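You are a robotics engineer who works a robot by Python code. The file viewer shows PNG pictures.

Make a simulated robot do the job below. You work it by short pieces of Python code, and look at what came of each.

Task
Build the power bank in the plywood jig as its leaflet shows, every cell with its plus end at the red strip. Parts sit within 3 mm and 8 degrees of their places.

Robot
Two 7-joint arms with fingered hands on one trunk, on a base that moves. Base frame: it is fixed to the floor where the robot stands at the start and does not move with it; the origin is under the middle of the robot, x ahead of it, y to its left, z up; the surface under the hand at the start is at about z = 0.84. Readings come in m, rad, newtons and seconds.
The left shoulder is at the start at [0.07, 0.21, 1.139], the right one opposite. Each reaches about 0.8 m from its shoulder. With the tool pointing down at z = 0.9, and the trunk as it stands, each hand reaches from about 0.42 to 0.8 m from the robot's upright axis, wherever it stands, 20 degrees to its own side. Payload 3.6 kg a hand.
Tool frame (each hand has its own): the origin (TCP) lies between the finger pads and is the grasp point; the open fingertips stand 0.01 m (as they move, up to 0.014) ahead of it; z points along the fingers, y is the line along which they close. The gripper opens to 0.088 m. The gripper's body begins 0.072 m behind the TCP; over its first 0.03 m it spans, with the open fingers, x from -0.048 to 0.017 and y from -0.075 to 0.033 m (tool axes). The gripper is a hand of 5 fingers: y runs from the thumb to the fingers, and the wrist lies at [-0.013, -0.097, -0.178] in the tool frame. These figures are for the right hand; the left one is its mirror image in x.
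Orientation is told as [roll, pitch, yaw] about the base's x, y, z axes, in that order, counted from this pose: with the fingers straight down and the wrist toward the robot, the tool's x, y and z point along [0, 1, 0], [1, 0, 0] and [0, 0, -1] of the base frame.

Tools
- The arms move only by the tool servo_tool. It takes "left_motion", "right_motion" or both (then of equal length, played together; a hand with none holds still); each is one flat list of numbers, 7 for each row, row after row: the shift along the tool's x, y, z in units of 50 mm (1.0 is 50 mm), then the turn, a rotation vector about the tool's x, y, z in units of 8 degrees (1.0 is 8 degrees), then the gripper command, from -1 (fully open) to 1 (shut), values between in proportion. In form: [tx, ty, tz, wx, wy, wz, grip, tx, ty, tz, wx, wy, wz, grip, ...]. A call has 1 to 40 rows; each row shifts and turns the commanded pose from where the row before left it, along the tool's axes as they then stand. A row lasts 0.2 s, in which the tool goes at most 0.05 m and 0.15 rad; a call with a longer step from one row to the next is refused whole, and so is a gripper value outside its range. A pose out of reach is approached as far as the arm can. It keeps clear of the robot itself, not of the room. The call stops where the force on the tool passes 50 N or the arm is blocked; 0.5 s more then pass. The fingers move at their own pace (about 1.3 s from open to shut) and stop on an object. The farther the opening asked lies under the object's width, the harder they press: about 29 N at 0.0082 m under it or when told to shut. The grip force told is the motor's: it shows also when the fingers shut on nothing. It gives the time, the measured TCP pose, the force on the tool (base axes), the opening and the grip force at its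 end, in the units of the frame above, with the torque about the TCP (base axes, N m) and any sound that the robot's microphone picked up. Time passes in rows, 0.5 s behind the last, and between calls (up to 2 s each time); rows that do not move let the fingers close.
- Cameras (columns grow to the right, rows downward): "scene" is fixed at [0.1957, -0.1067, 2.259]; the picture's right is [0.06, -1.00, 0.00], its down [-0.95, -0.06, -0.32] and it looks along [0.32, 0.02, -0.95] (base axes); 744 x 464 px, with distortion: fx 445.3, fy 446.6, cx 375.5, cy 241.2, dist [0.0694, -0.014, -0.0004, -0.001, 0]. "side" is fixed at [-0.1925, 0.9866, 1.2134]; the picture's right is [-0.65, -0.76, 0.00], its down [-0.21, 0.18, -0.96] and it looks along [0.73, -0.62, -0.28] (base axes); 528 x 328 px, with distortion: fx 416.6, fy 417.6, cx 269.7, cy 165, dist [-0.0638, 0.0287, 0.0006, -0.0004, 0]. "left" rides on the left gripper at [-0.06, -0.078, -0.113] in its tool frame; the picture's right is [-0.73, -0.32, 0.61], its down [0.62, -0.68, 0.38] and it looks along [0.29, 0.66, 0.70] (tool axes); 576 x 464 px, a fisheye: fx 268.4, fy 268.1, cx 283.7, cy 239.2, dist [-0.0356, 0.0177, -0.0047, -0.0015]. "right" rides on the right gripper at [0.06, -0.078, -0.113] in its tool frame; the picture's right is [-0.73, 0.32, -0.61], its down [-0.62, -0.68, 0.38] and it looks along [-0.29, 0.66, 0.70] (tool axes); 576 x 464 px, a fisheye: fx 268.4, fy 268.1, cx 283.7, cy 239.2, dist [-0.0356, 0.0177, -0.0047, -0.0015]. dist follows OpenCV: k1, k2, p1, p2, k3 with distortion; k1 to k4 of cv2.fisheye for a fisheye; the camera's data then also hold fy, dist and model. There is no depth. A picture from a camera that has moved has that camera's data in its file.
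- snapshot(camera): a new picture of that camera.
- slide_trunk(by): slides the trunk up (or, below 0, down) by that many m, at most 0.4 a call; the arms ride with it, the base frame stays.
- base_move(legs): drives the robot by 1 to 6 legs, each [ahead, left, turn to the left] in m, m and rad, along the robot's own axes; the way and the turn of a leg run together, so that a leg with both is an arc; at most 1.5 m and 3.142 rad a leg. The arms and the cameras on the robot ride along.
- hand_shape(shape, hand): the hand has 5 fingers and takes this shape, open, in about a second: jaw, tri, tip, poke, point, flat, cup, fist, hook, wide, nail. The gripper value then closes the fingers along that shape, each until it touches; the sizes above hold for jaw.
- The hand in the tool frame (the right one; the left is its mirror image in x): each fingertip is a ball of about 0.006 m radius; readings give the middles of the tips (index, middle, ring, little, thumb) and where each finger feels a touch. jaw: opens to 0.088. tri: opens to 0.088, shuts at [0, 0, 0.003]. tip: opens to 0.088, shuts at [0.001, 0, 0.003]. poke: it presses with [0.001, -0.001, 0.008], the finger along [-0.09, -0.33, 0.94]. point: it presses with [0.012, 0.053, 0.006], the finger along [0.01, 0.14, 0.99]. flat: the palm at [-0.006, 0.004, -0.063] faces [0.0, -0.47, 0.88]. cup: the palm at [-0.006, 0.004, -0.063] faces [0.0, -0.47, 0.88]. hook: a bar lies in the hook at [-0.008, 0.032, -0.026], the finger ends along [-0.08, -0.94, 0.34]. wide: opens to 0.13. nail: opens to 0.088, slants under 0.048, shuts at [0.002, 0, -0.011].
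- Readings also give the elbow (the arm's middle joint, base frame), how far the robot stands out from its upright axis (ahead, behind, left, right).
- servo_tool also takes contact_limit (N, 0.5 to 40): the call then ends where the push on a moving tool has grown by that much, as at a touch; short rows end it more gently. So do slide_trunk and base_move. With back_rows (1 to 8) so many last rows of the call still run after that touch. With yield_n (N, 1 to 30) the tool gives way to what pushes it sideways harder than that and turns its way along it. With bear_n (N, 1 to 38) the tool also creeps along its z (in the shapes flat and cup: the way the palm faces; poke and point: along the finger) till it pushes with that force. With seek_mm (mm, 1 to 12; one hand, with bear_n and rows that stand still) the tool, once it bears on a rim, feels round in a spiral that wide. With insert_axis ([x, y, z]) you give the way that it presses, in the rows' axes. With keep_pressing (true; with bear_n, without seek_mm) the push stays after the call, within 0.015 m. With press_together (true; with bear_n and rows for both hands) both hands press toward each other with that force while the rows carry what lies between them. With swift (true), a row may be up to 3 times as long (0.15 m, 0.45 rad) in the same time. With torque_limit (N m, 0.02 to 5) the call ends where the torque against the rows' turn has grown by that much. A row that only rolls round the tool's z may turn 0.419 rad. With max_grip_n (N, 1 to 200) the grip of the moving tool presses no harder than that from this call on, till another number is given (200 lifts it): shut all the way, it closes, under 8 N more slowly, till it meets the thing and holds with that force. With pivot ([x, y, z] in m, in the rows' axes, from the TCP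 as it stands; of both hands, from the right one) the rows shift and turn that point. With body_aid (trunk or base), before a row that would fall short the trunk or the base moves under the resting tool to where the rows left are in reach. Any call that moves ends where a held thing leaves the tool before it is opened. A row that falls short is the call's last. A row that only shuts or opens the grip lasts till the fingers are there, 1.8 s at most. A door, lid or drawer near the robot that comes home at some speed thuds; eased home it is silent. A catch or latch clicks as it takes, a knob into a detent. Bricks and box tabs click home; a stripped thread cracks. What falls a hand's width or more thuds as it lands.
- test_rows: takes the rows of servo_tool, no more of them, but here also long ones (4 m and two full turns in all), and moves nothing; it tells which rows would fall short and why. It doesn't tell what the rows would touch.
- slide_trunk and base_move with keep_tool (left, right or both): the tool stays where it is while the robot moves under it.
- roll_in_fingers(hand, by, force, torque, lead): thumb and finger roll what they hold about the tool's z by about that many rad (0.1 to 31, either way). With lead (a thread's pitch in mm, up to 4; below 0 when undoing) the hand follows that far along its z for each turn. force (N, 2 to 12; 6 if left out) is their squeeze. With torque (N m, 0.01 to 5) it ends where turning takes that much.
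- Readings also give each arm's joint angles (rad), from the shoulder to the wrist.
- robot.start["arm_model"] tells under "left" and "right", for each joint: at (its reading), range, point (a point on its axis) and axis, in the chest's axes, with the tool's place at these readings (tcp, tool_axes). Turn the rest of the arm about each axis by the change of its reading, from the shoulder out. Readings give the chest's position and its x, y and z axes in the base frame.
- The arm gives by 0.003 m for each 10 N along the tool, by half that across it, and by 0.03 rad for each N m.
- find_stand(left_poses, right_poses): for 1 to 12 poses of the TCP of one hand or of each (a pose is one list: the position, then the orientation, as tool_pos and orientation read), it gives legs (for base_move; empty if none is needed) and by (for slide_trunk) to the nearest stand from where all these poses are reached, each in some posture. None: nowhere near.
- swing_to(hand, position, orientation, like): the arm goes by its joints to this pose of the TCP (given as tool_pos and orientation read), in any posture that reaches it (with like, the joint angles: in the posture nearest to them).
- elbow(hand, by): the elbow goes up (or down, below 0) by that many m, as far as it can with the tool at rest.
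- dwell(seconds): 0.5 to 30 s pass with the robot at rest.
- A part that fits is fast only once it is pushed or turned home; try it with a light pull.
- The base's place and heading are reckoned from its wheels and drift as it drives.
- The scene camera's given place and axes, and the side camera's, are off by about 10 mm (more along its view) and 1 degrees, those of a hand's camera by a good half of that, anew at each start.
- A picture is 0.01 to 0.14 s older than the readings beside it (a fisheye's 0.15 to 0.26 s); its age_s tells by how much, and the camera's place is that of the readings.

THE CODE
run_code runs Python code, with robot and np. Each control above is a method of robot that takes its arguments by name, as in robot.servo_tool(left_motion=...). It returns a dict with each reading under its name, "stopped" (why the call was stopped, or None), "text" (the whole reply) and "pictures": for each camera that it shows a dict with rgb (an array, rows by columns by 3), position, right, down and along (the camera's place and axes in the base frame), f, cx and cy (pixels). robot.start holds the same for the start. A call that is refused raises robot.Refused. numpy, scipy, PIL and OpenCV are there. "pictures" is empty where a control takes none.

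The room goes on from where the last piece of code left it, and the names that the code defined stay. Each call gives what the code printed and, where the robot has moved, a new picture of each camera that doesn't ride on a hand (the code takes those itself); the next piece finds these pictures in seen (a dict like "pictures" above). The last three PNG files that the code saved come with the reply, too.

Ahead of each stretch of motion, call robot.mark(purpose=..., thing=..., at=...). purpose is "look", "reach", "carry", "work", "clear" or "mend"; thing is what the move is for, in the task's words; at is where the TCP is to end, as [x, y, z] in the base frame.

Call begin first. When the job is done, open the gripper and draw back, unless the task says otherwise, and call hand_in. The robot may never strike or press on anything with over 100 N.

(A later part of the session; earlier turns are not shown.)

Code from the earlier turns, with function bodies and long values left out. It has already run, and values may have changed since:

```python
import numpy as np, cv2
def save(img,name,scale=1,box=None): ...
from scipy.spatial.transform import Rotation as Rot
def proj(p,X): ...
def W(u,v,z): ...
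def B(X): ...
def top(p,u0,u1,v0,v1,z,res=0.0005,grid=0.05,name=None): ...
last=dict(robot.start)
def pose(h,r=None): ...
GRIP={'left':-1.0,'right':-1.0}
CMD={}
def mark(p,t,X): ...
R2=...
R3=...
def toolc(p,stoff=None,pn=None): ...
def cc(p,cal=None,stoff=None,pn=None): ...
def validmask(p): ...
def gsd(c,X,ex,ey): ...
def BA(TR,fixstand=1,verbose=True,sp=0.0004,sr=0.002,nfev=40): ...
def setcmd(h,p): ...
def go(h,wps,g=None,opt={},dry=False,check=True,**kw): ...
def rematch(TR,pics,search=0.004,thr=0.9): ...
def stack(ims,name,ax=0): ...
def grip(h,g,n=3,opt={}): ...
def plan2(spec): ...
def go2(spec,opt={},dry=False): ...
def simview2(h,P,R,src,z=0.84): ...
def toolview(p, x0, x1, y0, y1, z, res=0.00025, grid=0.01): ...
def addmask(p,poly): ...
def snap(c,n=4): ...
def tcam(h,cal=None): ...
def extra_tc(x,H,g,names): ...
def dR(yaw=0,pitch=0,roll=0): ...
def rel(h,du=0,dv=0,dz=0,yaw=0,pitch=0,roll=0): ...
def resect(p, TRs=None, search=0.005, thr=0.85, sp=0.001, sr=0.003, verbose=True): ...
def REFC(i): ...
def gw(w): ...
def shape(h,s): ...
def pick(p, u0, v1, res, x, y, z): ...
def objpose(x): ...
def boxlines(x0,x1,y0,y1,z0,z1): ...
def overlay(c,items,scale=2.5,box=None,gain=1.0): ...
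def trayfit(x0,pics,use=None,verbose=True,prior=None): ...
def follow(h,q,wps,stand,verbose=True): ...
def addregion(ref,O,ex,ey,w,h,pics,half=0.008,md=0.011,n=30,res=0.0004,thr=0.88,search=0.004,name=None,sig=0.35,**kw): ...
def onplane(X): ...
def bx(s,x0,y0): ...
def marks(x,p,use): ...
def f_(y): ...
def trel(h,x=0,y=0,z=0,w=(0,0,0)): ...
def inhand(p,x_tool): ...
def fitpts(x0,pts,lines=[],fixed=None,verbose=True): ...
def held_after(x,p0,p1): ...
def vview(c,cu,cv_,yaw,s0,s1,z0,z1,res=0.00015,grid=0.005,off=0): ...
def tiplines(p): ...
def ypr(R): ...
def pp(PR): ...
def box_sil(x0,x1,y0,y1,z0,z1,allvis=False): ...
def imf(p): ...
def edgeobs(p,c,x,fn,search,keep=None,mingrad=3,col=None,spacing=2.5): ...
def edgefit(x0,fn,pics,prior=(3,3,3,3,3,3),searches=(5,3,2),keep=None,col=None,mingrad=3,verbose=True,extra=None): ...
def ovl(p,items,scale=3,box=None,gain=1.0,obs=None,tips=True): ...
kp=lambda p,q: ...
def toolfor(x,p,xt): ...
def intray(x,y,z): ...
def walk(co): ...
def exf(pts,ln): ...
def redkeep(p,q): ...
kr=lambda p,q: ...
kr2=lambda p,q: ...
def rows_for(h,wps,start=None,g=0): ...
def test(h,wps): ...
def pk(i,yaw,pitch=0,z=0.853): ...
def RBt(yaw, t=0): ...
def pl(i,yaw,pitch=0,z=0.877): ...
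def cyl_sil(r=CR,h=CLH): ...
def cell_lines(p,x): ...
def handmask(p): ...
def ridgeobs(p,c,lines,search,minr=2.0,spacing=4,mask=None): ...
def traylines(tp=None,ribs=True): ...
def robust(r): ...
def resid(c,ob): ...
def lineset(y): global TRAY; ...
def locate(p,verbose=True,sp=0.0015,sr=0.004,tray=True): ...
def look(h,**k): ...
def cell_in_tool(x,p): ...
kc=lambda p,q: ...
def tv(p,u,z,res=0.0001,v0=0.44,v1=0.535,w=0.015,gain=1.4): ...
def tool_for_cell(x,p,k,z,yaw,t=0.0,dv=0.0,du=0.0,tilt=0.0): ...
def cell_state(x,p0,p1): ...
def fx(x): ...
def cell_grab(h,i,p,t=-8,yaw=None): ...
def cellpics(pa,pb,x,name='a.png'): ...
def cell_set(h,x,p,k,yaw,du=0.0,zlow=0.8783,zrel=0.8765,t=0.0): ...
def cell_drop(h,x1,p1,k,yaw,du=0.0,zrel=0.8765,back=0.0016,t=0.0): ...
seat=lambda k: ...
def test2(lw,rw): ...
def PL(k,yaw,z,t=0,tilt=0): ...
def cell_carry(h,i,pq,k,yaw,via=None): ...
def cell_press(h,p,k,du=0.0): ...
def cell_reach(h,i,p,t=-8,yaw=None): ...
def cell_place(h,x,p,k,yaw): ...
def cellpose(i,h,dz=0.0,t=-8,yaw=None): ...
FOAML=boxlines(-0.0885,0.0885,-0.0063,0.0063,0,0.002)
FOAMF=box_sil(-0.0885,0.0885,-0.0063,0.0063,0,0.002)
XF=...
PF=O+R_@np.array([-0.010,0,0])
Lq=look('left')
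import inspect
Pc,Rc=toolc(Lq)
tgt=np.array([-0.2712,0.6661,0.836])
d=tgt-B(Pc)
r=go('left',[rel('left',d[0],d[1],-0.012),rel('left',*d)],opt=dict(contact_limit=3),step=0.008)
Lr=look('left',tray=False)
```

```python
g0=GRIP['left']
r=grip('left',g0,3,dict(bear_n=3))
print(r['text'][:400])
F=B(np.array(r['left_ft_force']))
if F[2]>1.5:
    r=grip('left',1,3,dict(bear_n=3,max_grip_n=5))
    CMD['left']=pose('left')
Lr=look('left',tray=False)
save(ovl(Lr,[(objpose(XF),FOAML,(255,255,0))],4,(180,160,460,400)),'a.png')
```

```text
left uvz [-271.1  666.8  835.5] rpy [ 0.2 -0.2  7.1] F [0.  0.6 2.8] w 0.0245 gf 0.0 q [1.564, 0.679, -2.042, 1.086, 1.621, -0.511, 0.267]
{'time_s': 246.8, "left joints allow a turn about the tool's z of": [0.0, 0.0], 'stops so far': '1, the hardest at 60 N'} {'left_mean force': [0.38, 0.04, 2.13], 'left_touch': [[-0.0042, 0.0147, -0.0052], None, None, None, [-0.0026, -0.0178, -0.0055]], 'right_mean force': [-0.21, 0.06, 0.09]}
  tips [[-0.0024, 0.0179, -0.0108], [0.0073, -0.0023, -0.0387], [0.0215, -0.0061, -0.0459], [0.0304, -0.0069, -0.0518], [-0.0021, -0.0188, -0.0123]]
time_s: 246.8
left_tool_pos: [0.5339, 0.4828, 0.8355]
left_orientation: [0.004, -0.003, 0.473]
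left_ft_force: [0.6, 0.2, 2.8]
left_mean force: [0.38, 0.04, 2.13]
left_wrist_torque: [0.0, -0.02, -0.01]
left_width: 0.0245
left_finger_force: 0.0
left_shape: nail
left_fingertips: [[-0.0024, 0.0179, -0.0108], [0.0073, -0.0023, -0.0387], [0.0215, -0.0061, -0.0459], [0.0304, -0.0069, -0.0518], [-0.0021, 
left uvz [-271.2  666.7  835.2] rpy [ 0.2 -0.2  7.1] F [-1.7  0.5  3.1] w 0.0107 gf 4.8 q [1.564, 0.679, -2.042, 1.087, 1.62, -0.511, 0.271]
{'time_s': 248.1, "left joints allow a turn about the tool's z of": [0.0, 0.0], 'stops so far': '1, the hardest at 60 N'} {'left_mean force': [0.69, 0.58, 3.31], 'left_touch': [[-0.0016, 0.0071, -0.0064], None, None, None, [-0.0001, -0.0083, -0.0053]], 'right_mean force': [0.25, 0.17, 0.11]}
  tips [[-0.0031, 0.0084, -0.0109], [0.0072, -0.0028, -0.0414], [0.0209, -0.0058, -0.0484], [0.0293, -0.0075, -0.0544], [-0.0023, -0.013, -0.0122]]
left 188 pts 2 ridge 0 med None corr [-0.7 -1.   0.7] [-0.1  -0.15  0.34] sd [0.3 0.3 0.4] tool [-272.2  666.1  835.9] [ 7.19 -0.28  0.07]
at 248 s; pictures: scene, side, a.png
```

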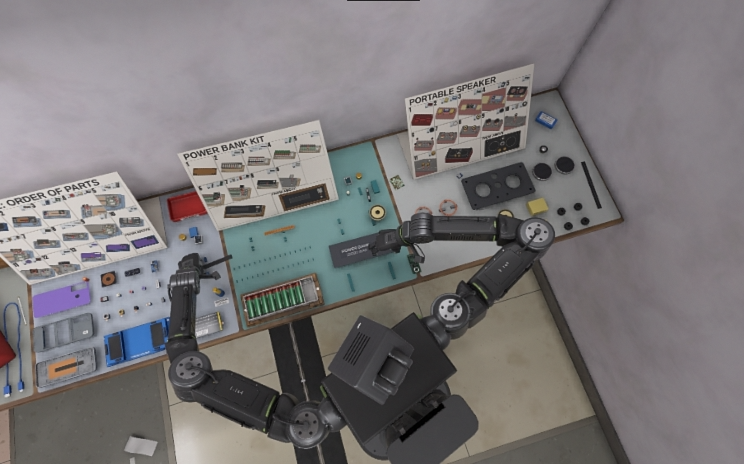

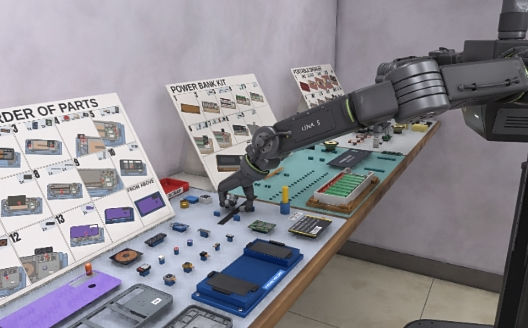

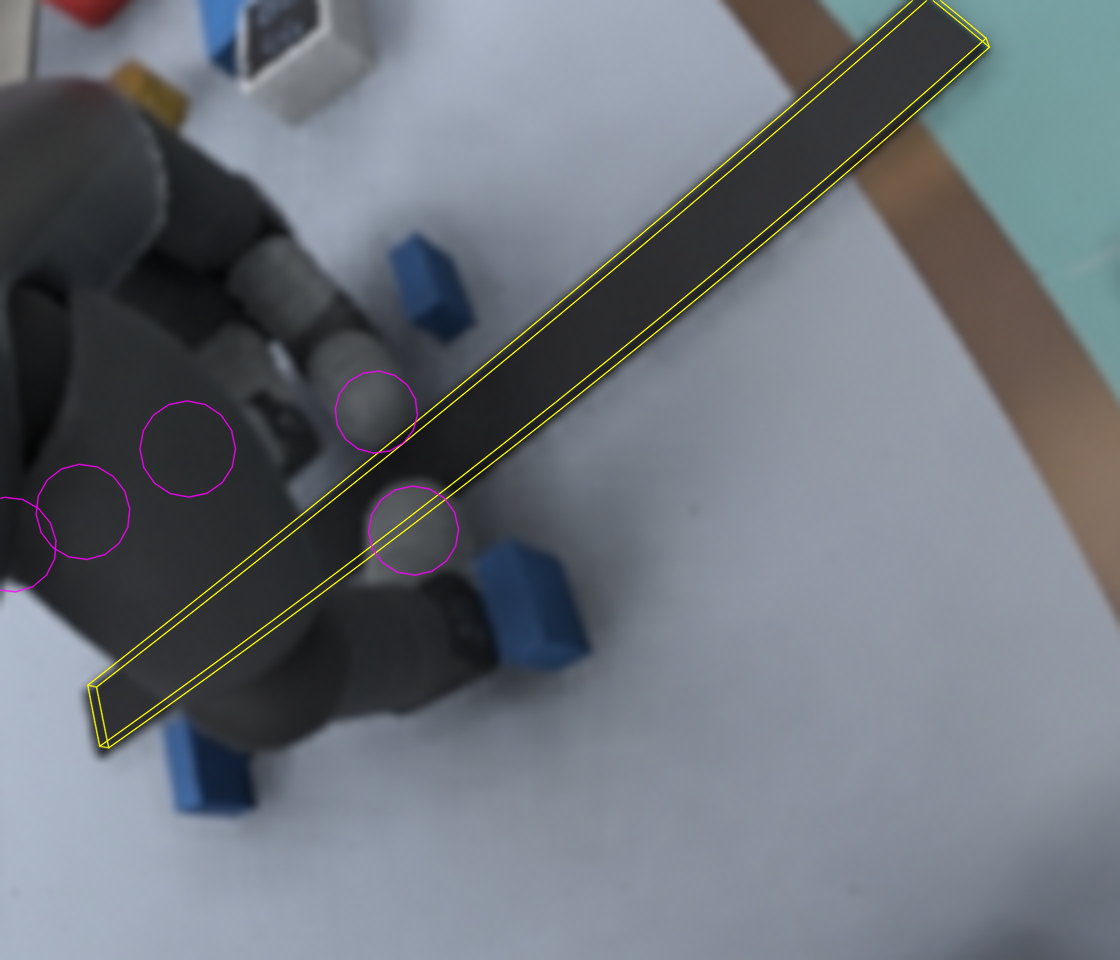

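```python
mark('carry','foam strip',W(-0.07,0.503,0.868))
r=go('left',[rel('left',0,0,0.040)],step=0.008)
print(r['left_fingertips'])
Ls=look('left',tray=False)
x1=held_after(XF,Lr,Ls); print(fx(x1))
save(ovl(Ls,[(objpose(x1),FOAML,(255,255,0))],4,(180,160,460,400)),'a.png')
```

```text
left uvz [-271.9  665.4  874.9] rpy [ 0.2 -0.2  7.1] F [ 0.3 -0.4 -0.5] w 0.0081 gf 5.3 q [1.641, 0.717, -2.018, 1.15, 1.607, -0.593, 0.283]
{'time_s': 249.9, "left joints allow a turn about the tool's z of": [0.698, -1.745], 'stops so far': '1, the hardest at 60 N'} {'left_touch': [[0.0006, 0.0048, -0.005], None, None, None, [0.0015, -0.0088, -0.0044]]}
  err mm [-0.7 -1.2 -0.3] deg [0. 0. 0.]
[[-0.0024, 0.0091, -0.0108], [0.0072, -0.0012, -0.0476], [0.0212, -0.0042, -0.0539], [0.0319, -0.0049, -0.0581], [-0.002, -0.0133, -0.0114]]
left 189 pts 5 ridge 0 med None corr [ 0.7 -0.6 -1. ] [-0.02 -0.07  0.14] sd [0.4 0.4 0.4] tool [-272.6  666.1  874.9] [ 7.02 -0.2   0.24]
[-259.6  666.3  880.6   -0.1    0.2    7.2]
at 250 s; pictures: scene, side, a.png
```

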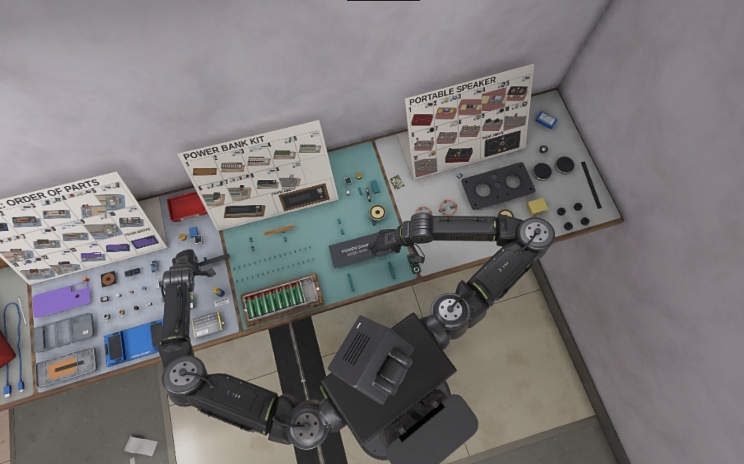

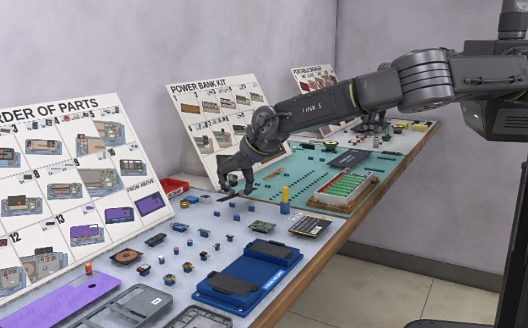

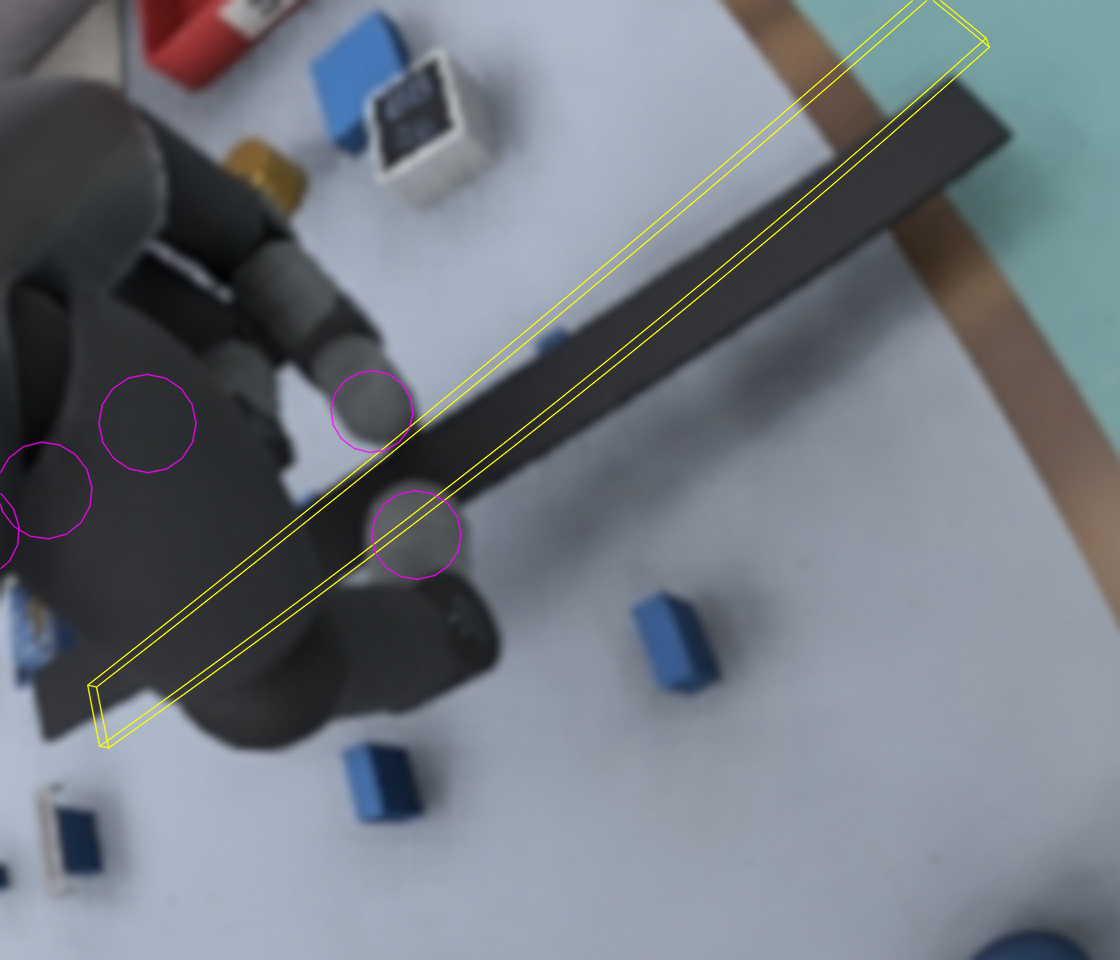

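```python
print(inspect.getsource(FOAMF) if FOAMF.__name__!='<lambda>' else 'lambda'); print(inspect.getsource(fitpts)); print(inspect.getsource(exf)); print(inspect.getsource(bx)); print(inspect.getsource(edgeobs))
print(np.round(np.array(FOAML).reshape(-1,3).min(0)*1000,1),np.round(np.array(FOAML).reshape(-1,3).max(0)*1000,1))
b=bx(4,180,160)
pts=[(Ls,b(955,76),np.array([0.0885,0.0063,0.001])),(Ls,b(1014,135),np.array([0.0885,-0.0063,0.001])),(Ls,b(47,742),np.array([-0.0885,-0.0063,0.0])),(Ls,b(33,675),np.array([-0.0885,0.0063,0.001]))]
x2=fitpts(x1,pts,[]); print(fx(x2))
x3=edgefit(x2,FOAMF,[Ls],prior=(3,3,3,8,8,8),searches=(4,3,2),extra=exf(pts,[]))
save(ovl(Ls,[(objpose(x3),FOAML,(255,255,0))],4,(180,160,460,400),obs=edgefit.OB[0]),'a.png')
save(seen['side']['rgb'],'b.png',8,(190,160,300,230))
```

```text
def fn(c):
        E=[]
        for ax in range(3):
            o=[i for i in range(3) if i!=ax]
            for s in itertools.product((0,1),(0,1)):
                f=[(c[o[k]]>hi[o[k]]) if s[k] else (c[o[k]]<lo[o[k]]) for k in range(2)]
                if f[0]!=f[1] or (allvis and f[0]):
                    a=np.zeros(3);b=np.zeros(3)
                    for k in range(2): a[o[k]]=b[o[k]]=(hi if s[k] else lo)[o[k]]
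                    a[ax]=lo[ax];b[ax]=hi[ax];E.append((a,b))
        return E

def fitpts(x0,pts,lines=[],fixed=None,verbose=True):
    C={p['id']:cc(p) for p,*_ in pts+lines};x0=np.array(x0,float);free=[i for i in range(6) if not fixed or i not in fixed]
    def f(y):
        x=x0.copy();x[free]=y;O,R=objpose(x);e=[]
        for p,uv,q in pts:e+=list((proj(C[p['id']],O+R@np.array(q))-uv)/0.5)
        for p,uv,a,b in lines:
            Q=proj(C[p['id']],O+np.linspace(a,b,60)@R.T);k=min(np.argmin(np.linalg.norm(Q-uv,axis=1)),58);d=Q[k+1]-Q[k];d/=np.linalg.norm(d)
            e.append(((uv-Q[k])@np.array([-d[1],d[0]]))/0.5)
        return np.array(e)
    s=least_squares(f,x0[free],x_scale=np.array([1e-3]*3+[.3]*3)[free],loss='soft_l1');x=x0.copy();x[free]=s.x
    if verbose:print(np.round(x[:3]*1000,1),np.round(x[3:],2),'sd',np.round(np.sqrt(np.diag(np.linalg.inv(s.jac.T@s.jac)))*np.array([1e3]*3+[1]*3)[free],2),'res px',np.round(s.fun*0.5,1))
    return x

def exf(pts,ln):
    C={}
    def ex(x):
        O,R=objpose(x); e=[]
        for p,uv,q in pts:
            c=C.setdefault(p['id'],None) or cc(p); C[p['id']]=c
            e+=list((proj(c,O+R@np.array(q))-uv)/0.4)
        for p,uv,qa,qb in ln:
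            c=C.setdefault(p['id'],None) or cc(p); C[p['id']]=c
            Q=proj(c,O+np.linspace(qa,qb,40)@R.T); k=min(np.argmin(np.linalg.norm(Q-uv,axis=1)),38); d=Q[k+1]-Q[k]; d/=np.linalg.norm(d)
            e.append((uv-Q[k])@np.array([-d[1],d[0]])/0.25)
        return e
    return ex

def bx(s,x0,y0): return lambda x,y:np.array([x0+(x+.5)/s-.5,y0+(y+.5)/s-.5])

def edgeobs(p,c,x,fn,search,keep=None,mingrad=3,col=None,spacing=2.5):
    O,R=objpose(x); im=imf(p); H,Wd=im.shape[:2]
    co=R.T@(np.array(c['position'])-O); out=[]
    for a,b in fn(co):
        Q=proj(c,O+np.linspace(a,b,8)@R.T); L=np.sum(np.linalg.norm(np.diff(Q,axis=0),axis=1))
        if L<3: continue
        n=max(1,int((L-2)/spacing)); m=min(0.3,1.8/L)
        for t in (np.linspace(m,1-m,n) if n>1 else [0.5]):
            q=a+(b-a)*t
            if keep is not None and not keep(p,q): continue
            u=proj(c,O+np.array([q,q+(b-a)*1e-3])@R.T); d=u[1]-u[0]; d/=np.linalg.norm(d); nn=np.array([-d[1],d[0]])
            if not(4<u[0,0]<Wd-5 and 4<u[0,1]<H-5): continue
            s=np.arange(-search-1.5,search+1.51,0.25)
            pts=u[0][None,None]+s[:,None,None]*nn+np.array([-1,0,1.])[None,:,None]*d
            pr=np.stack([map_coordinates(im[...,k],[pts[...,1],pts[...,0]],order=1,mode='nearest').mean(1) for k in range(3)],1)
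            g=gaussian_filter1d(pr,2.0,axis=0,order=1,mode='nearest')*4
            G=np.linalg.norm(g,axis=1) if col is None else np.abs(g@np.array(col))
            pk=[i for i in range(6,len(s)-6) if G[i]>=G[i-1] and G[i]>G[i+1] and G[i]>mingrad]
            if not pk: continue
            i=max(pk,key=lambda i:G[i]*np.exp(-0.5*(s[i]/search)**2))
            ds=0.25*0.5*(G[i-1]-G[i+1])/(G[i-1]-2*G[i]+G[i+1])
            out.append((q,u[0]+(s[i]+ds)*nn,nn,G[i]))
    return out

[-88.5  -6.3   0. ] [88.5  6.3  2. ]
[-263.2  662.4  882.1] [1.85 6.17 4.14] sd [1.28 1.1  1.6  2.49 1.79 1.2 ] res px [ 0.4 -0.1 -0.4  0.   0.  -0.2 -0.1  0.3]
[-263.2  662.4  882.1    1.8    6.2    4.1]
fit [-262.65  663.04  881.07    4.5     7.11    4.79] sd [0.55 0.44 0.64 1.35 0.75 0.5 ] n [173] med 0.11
at 250 s; pictures: a.png, b.png
```

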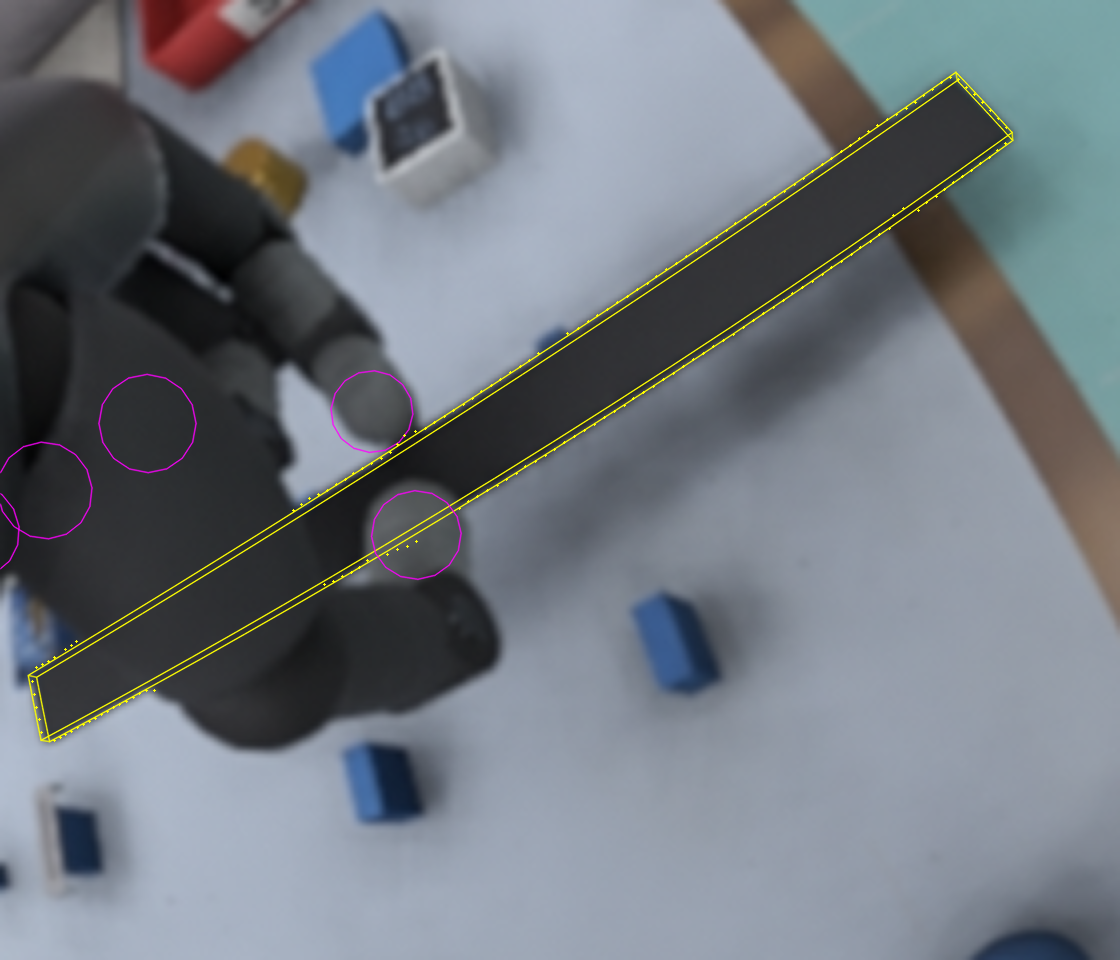

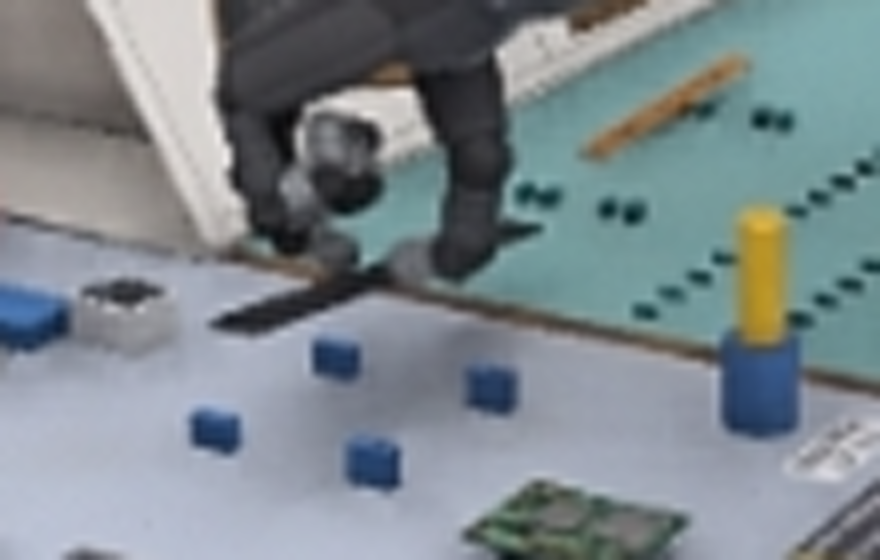

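```python
xs=x3.copy(); xs[3]=1.0
XTF=np.array([-0.0612,0.5031,0.8717,1.0,0,0.576])
xt=XTF.copy(); xt[2]+=0.018
Pt,Rt_=toolfor(xs,Ls,xt)
Pc,Rc=toolc(Ls); Pm,Rm=pose('left')
goal=(Pm+(Pt-Pc),Rt_@Rc.T@Rm); print(pp(goal))
mark('carry','foam strip',goal[0]-W(0,0,0.018))
mid=(W(-0.215,0.655,0.915),dR(0,0,0)@Rm)
from scipy.spatial.transform import Slerp
sl=Slerp([0,1],Rot.from_matrix([Rm,goal[1]]))
wps=[(W(-0.235,0.660,0.905),sl(0.2).as_matrix()),(W(-0.130,0.600,0.918),sl(0.6).as_matrix()),(goal[0]+W(0,0.01,0.02),goal[1]),goal]
go('left',wps,dry=True,step=0.03)
```

```text
(array([-69.4, 506.2, 882.4]), array([ 2.89,  0.11, -6.87]))
(P0, Rs, wps, g0, g1, step=0.035, astep=0.12, blend=0.03, nmin=1, gspan=(0, 1), ease=True)
11 rows: every row is in reach
at 250 s; pictures: scene, side
```

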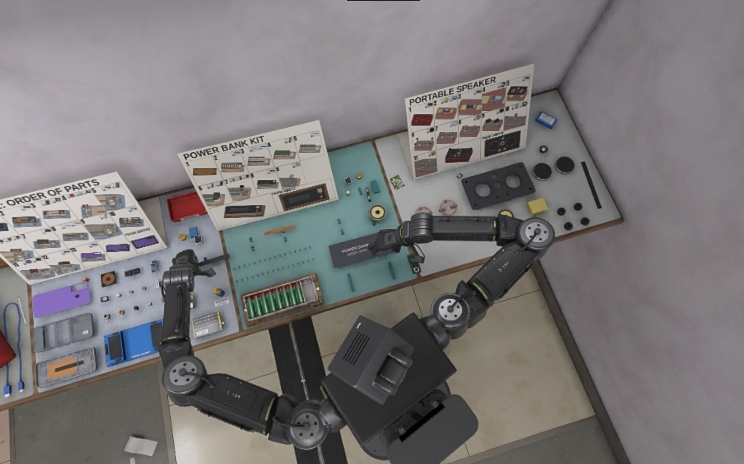

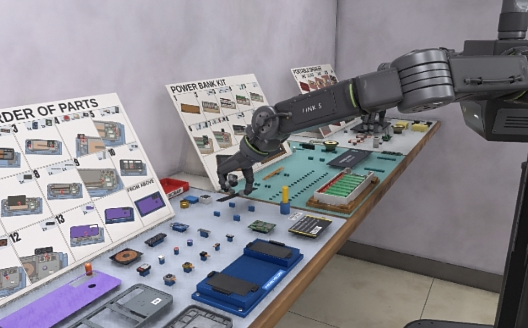

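```python
r=go('left',wps,step=0.03)
print(r['left_fingertips'])
Lt=look('left'); Ru=look('right')
x4=held_after(x3,Ls,Lt); print(fx(x4))
save(ovl(Lt,[(objpose(x4),FOAML,(255,255,0))],4,(180,140,480,400),gain=1.3),'a.png')
q=proj(cc(Ru),objpose(x4)[0]); print(q)
x0,y0=int(q[0])-60,int(q[1])-50
save(ovl(Ru,[(objpose(x4),FOAML,(255,255,0))],8,(x0,y0,x0+120,y0+100),gain=1.3,tips=False),'b.png')
```

```text
left uvz [-68.5 507.2 881.8] rpy [-7.   0.1  3. ] F [-0.2  0.2 -0.2] w 0.0081 gf 4.8 q [1.752, 0.986, -2.094, 2.22, 0.792, -0.822, 1.33]
{'time_s': 252.7, "left joints allow a turn about the tool's z of": [0.524, -2.443], 'stops so far': '1, the hardest at 60 N'} {'left_touch': [[0.0006, 0.0049, -0.0045], None, None, None, [0.0019, -0.0082, -0.0051]]}
  err mm [ 0.9  1.  -0.6] deg [ 0.01 -0.12  0.15]
[[-0.0024, 0.0091, -0.0108], [0.0072, -0.0012, -0.0476], [0.0212, -0.0042, -0.0539], [0.0319, -0.0049, -0.0581], [-0.002, -0.0133, -0.0114]]
left 190 pts 69 ridge 168 med 0.21 corr [ 1.9 -0.3  1.9] [ 0.02 -0.06  0.25] sd [0.1 0.1 0.1] tool [-69.6 505.1 882.7] [ 2.97 -0.   -6.97]
right 191 pts 49 ridge 36 med 0.23 corr [ 0.4 -0.2 -0.2] [ 0.05 -0.02  0.14] sd [0.4 0.3 0.5] tool [311.3 521.7 932.3] [75.02 -0.27 -0.16]
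[-60.8 501.3 890.    4.6  -0.1   0.7]
[281.81608705  74.267451  ]
at 253 s; pictures: scene, side, a.png, b.png
```

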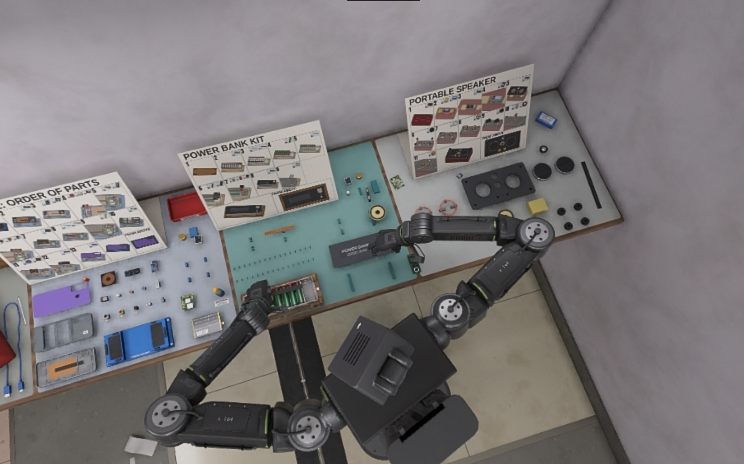

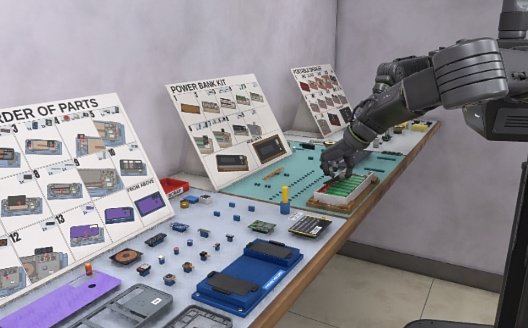

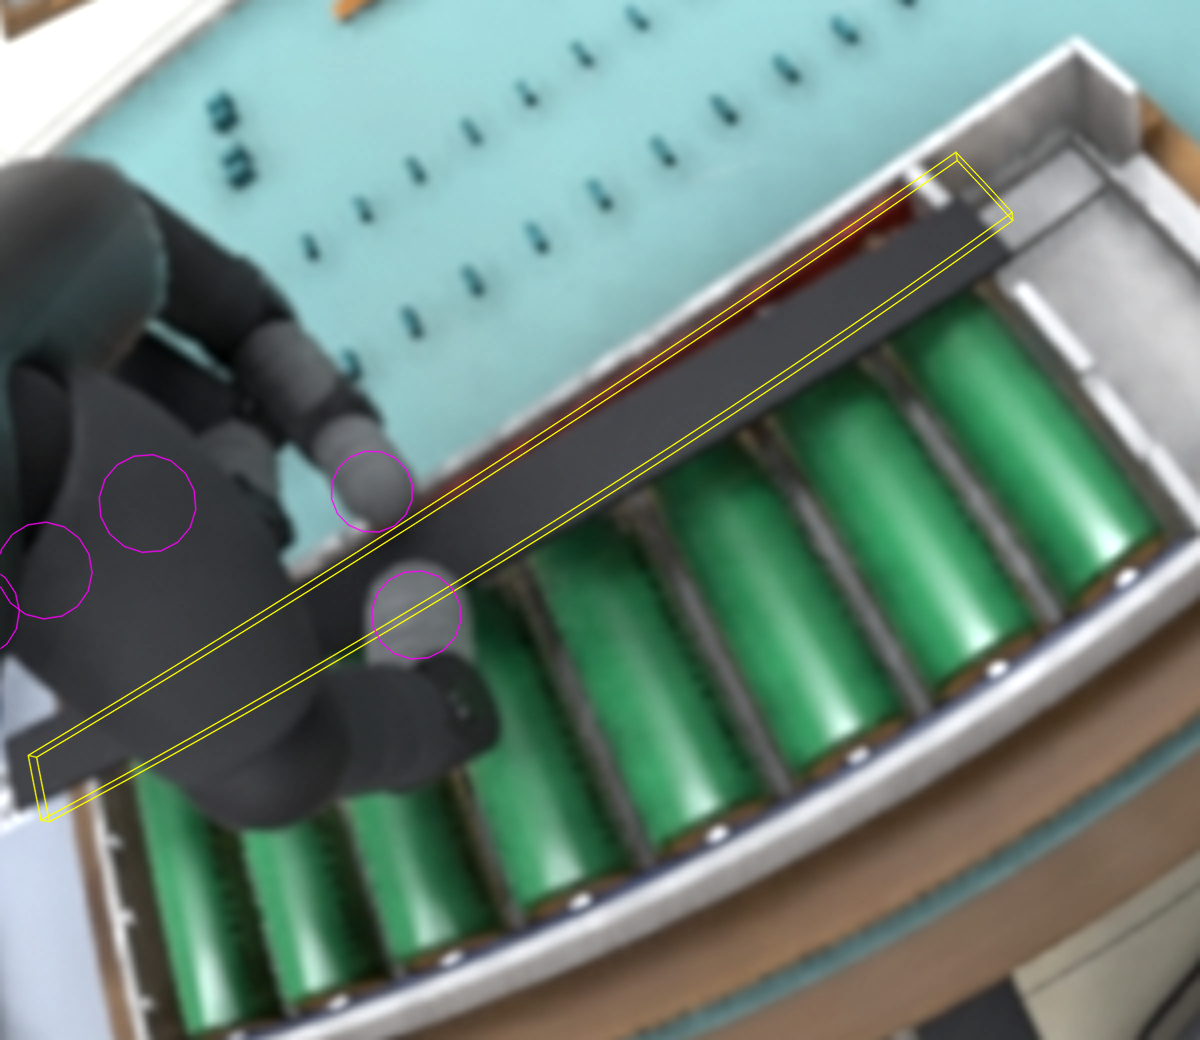

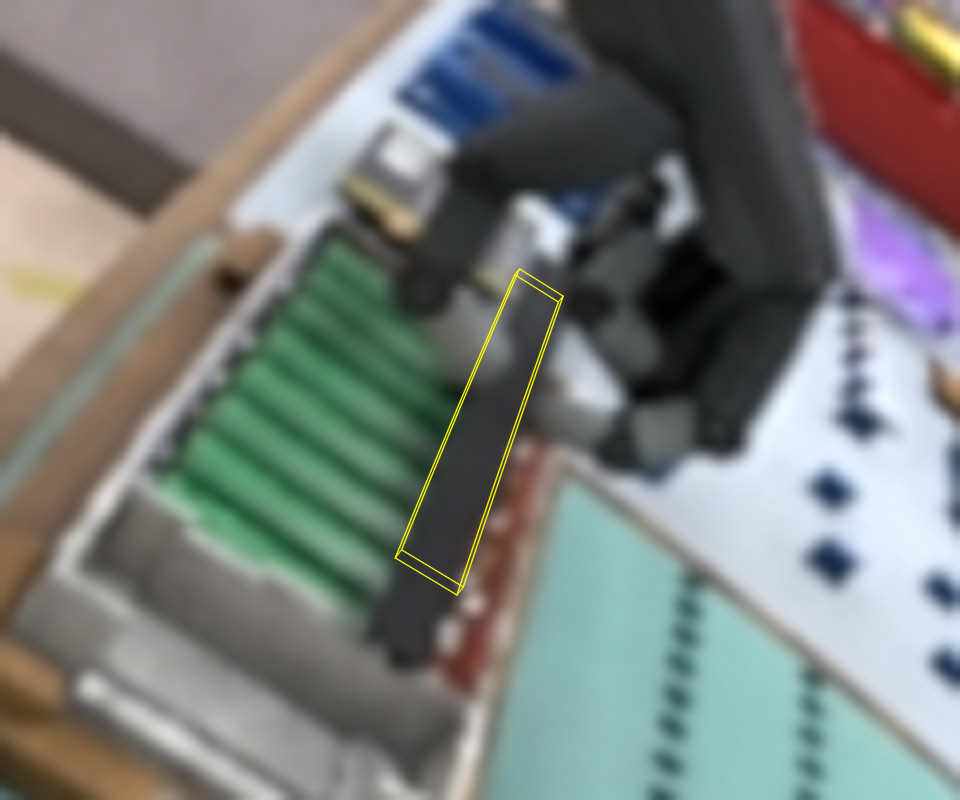

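```python
b=bx(4,180,140); b2=bx(8,x0,y0)
pts=[(Lt,b(966,193),np.array([0.0885,0.0063,0.002])),(Lt,b(1012,254),np.array([0.0885,-0.0063,0.001])),(Lt,b(17,808),np.array([-0.0885,-0.0063,0.0])),(Lt,b(3,738),np.array([-0.0885,0.0063,0.001])),
 (Ru,b2(362,636),np.array([0.0885,-0.0063,0.001])),(Ru,b2(420,672),np.array([0.0885,0.0063,0.001]))]
x5=fitpts(x4,pts,[])
x6=edgefit(x5,FOAMF,[Lt,Ru],prior=(3,3,3,5,5,5),searches=(3,2),extra=exf(pts[:4],[]),keep=lambda p,q:q[0]>0.005 or (p is Lt and q[0]<-0.065))
O,R=objpose(x6)
for s in(-1,1): print(np.round(B(O+R@np.array([s*0.0885,0,0]))*1000,1))
save(ovl(Lt,[(objpose(x6),FOAML,(255,255,0))],4,(170,140,480,400),gain=1.3,obs=edgefit.OB[0]),'a.png')
save(ovl(Ru,[(objpose(x6),FOAML,(255,255,0))],8,(x0,y0,x0+120,y0+100),gain=1.3,tips=False,obs=edgefit.OB[1]),'b.png')
top(cc(Lt),-0.17,0.08,0.44,0.54,0.873,0.0002,0.01,'c.png')
```

```text
[-57.5 503.  887.1] [3.99 8.7  2.71] sd [0.42 0.3  0.35 2.7  0.29 0.2 ] res px [-0.6  0.3  0.6 -0.3  0.3 -0.2 -0.4  0.1 -0.1 -0.   0.2 -0. ]
fit [-57.68 503.25 886.84   3.54   8.48   2.92] sd [0.38 0.15 0.23 1.09 0.38 0.25] n [140, 19] med 0.37
[-145.1  498.8  899.9]
[ 29.7 507.7 873.8]
at 253 s; pictures: a.png, b.png, c.png
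```

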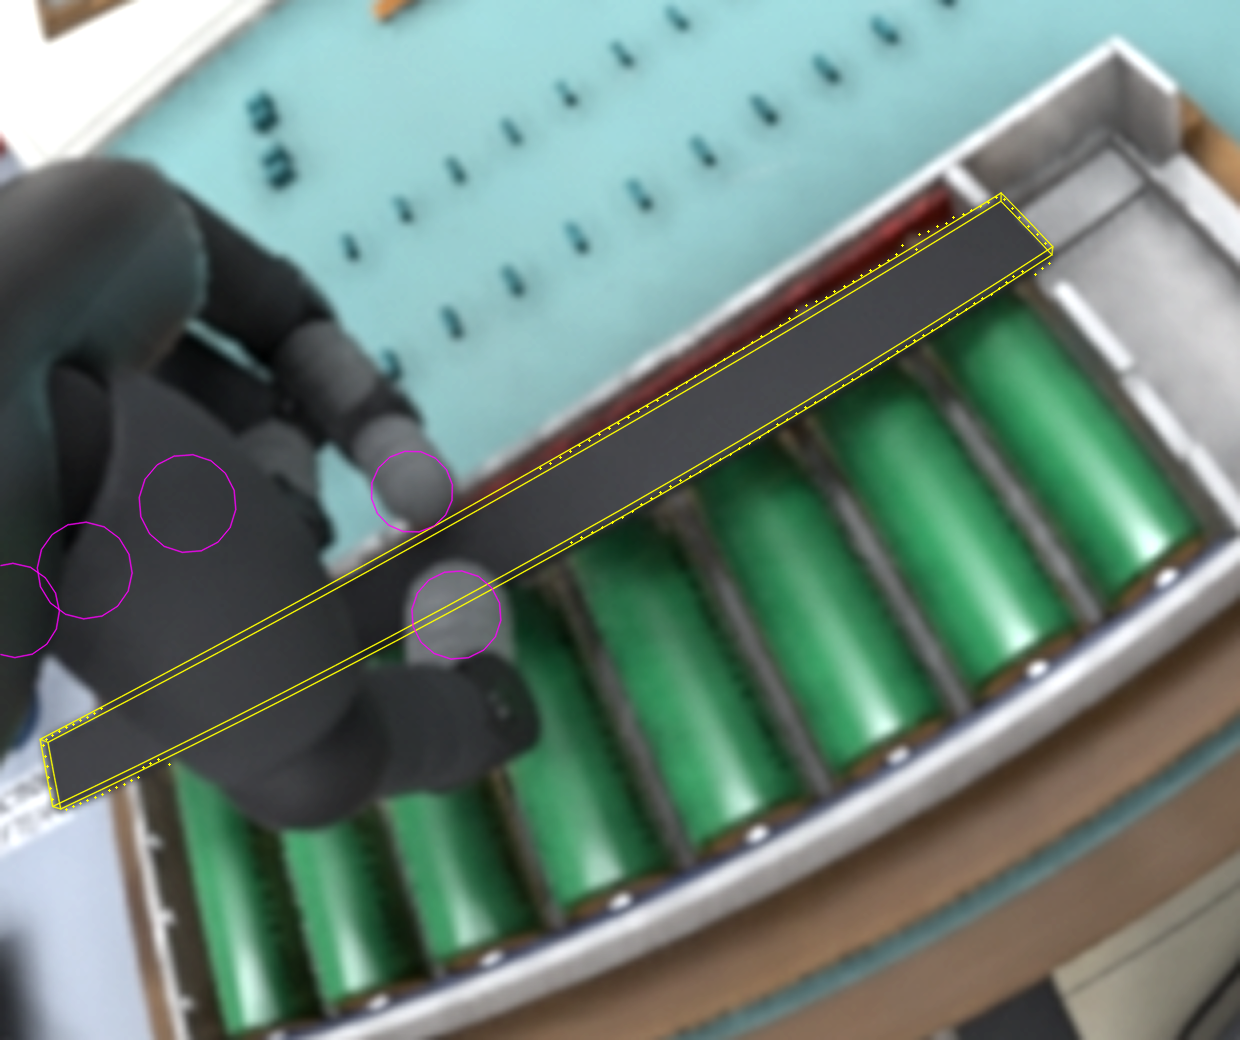

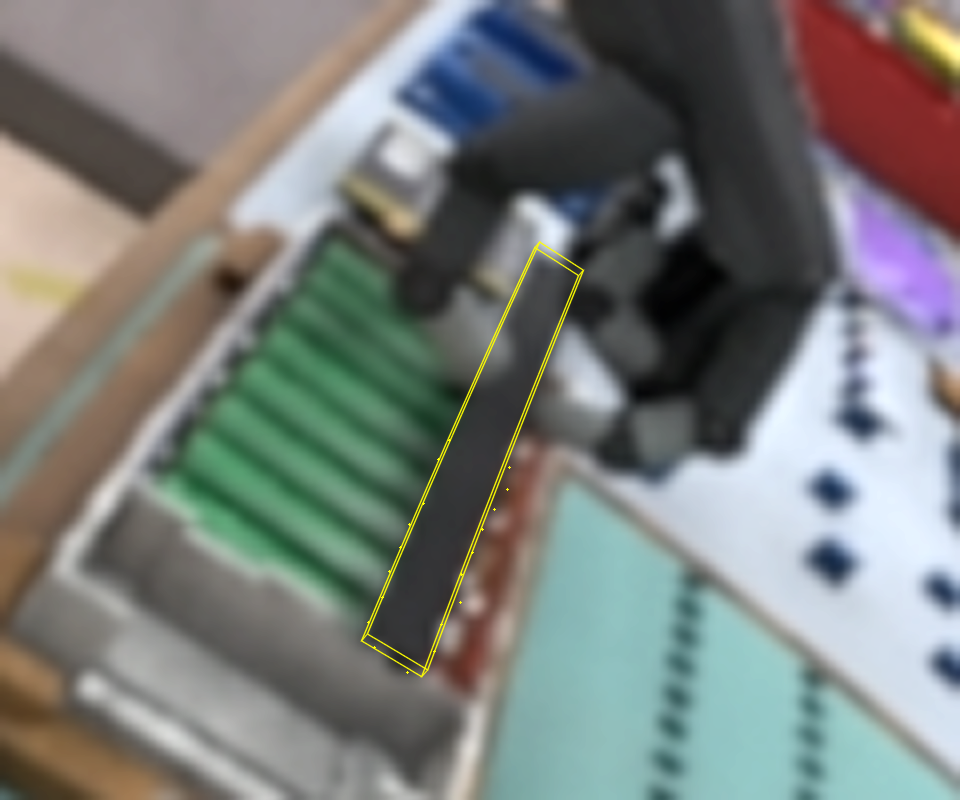

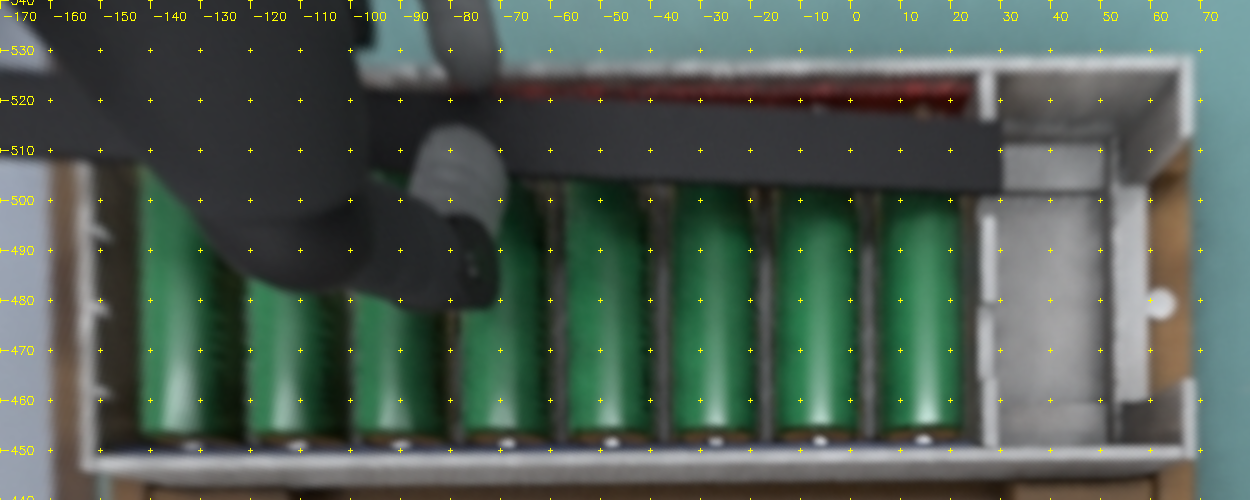

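```python
CMD['left']=pose('left')
r=go('left',[rel('left',-0.004,0.0,-0.008,yaw=-2.6)],step=0.004,opt=dict(contact_limit=3))
Lu=look('left'); Rv=look('right')
def foamfit(xg,Lp,Rp,se=(5,3,2)):
    x=edgefit(xg,FOAMF,[Lp,Rp],prior=(2,2,1.5,3,3,3),searches=se,keep=lambda p,q:(q[0]>0.005) or (p is Lp and q[0]<-0.068))
    O,R=objpose(x)
    for s in(-1,1): print('end',np.round(B(O+R@np.array([s*0.0885,0,0]))*1000,1))
    return x
xg=held_after(x6,Lt,Lu); xg[4]=np.degrees(np.arcsin((xg[2]-0.8725)/0.0885)); print(fx(xg))
x7=foamfit(xg,Lu,Rv)
save(ovl(Lu,[(objpose(x7),FOAML,(255,255,0))],4,(170,140,480,400),gain=1.3,obs=edgefit.OB[0]),'a.png')
save(ovl(Rv,[(objpose(x7),FOAML,(255,255,0))],8,(x0,y0,x0+120,y0+100),gain=1.3,tips=False,obs=edgefit.OB[1]),'b.png')
top(cc(Lu),-0.17,0.08,0.44,0.54,0.8737,0.0002,0.01,'c.png')
```

```text
left uvz [-72.3 503.7 873.3] rpy [-7.   0.3  0.4] F [ 0.1 -0.  -0.4] w 0.0082 gf 4.6 q [1.756, 0.991, -2.122, 2.194, 0.806, -0.763, 1.267]
{'time_s': 254.1, "left joints allow a turn about the tool's z of": [0.349, -2.443], 'stops so far': '1, the hardest at 60 N'} {'left_touch': [[0.0016, 0.0051, -0.0048], None, None, None, [0.0013, -0.0086, -0.0048]]}
  err mm [ 0.2 -3.5 -0.5] deg [-0.17 -0.   -0.04]
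left 192 pts 67 ridge 174 med 0.2 corr [-1.1 -1.9 -0. ] [-0.04  0.04  0.22] sd [0.1 0.1 0.1] tool [-72.7 504.2 873.2] [ 0.37  0.29 -7.02]
right 193 pts 49 ridge 34 med 0.25 corr [ 0.7 -0.2 -0.3] [ 0.04 -0.01  0.14] sd [0.4 0.3 0.5] tool [311.4 521.7 932.3] [75.02 -0.27 -0.15]
[-60.9 501.9 877.4   3.3   3.2   0.3]
fit [-61.62 502.41 877.76   2.35   3.53   0.97] sd [0.36 0.2  0.28 1.11 0.34 0.24] n [137, 18] med 0.2
end [-149.9  500.9  883.2]
end [ 26.7 503.9 872.3]
at 254 s; pictures: scene, side, a.png, b.png, c.png
```

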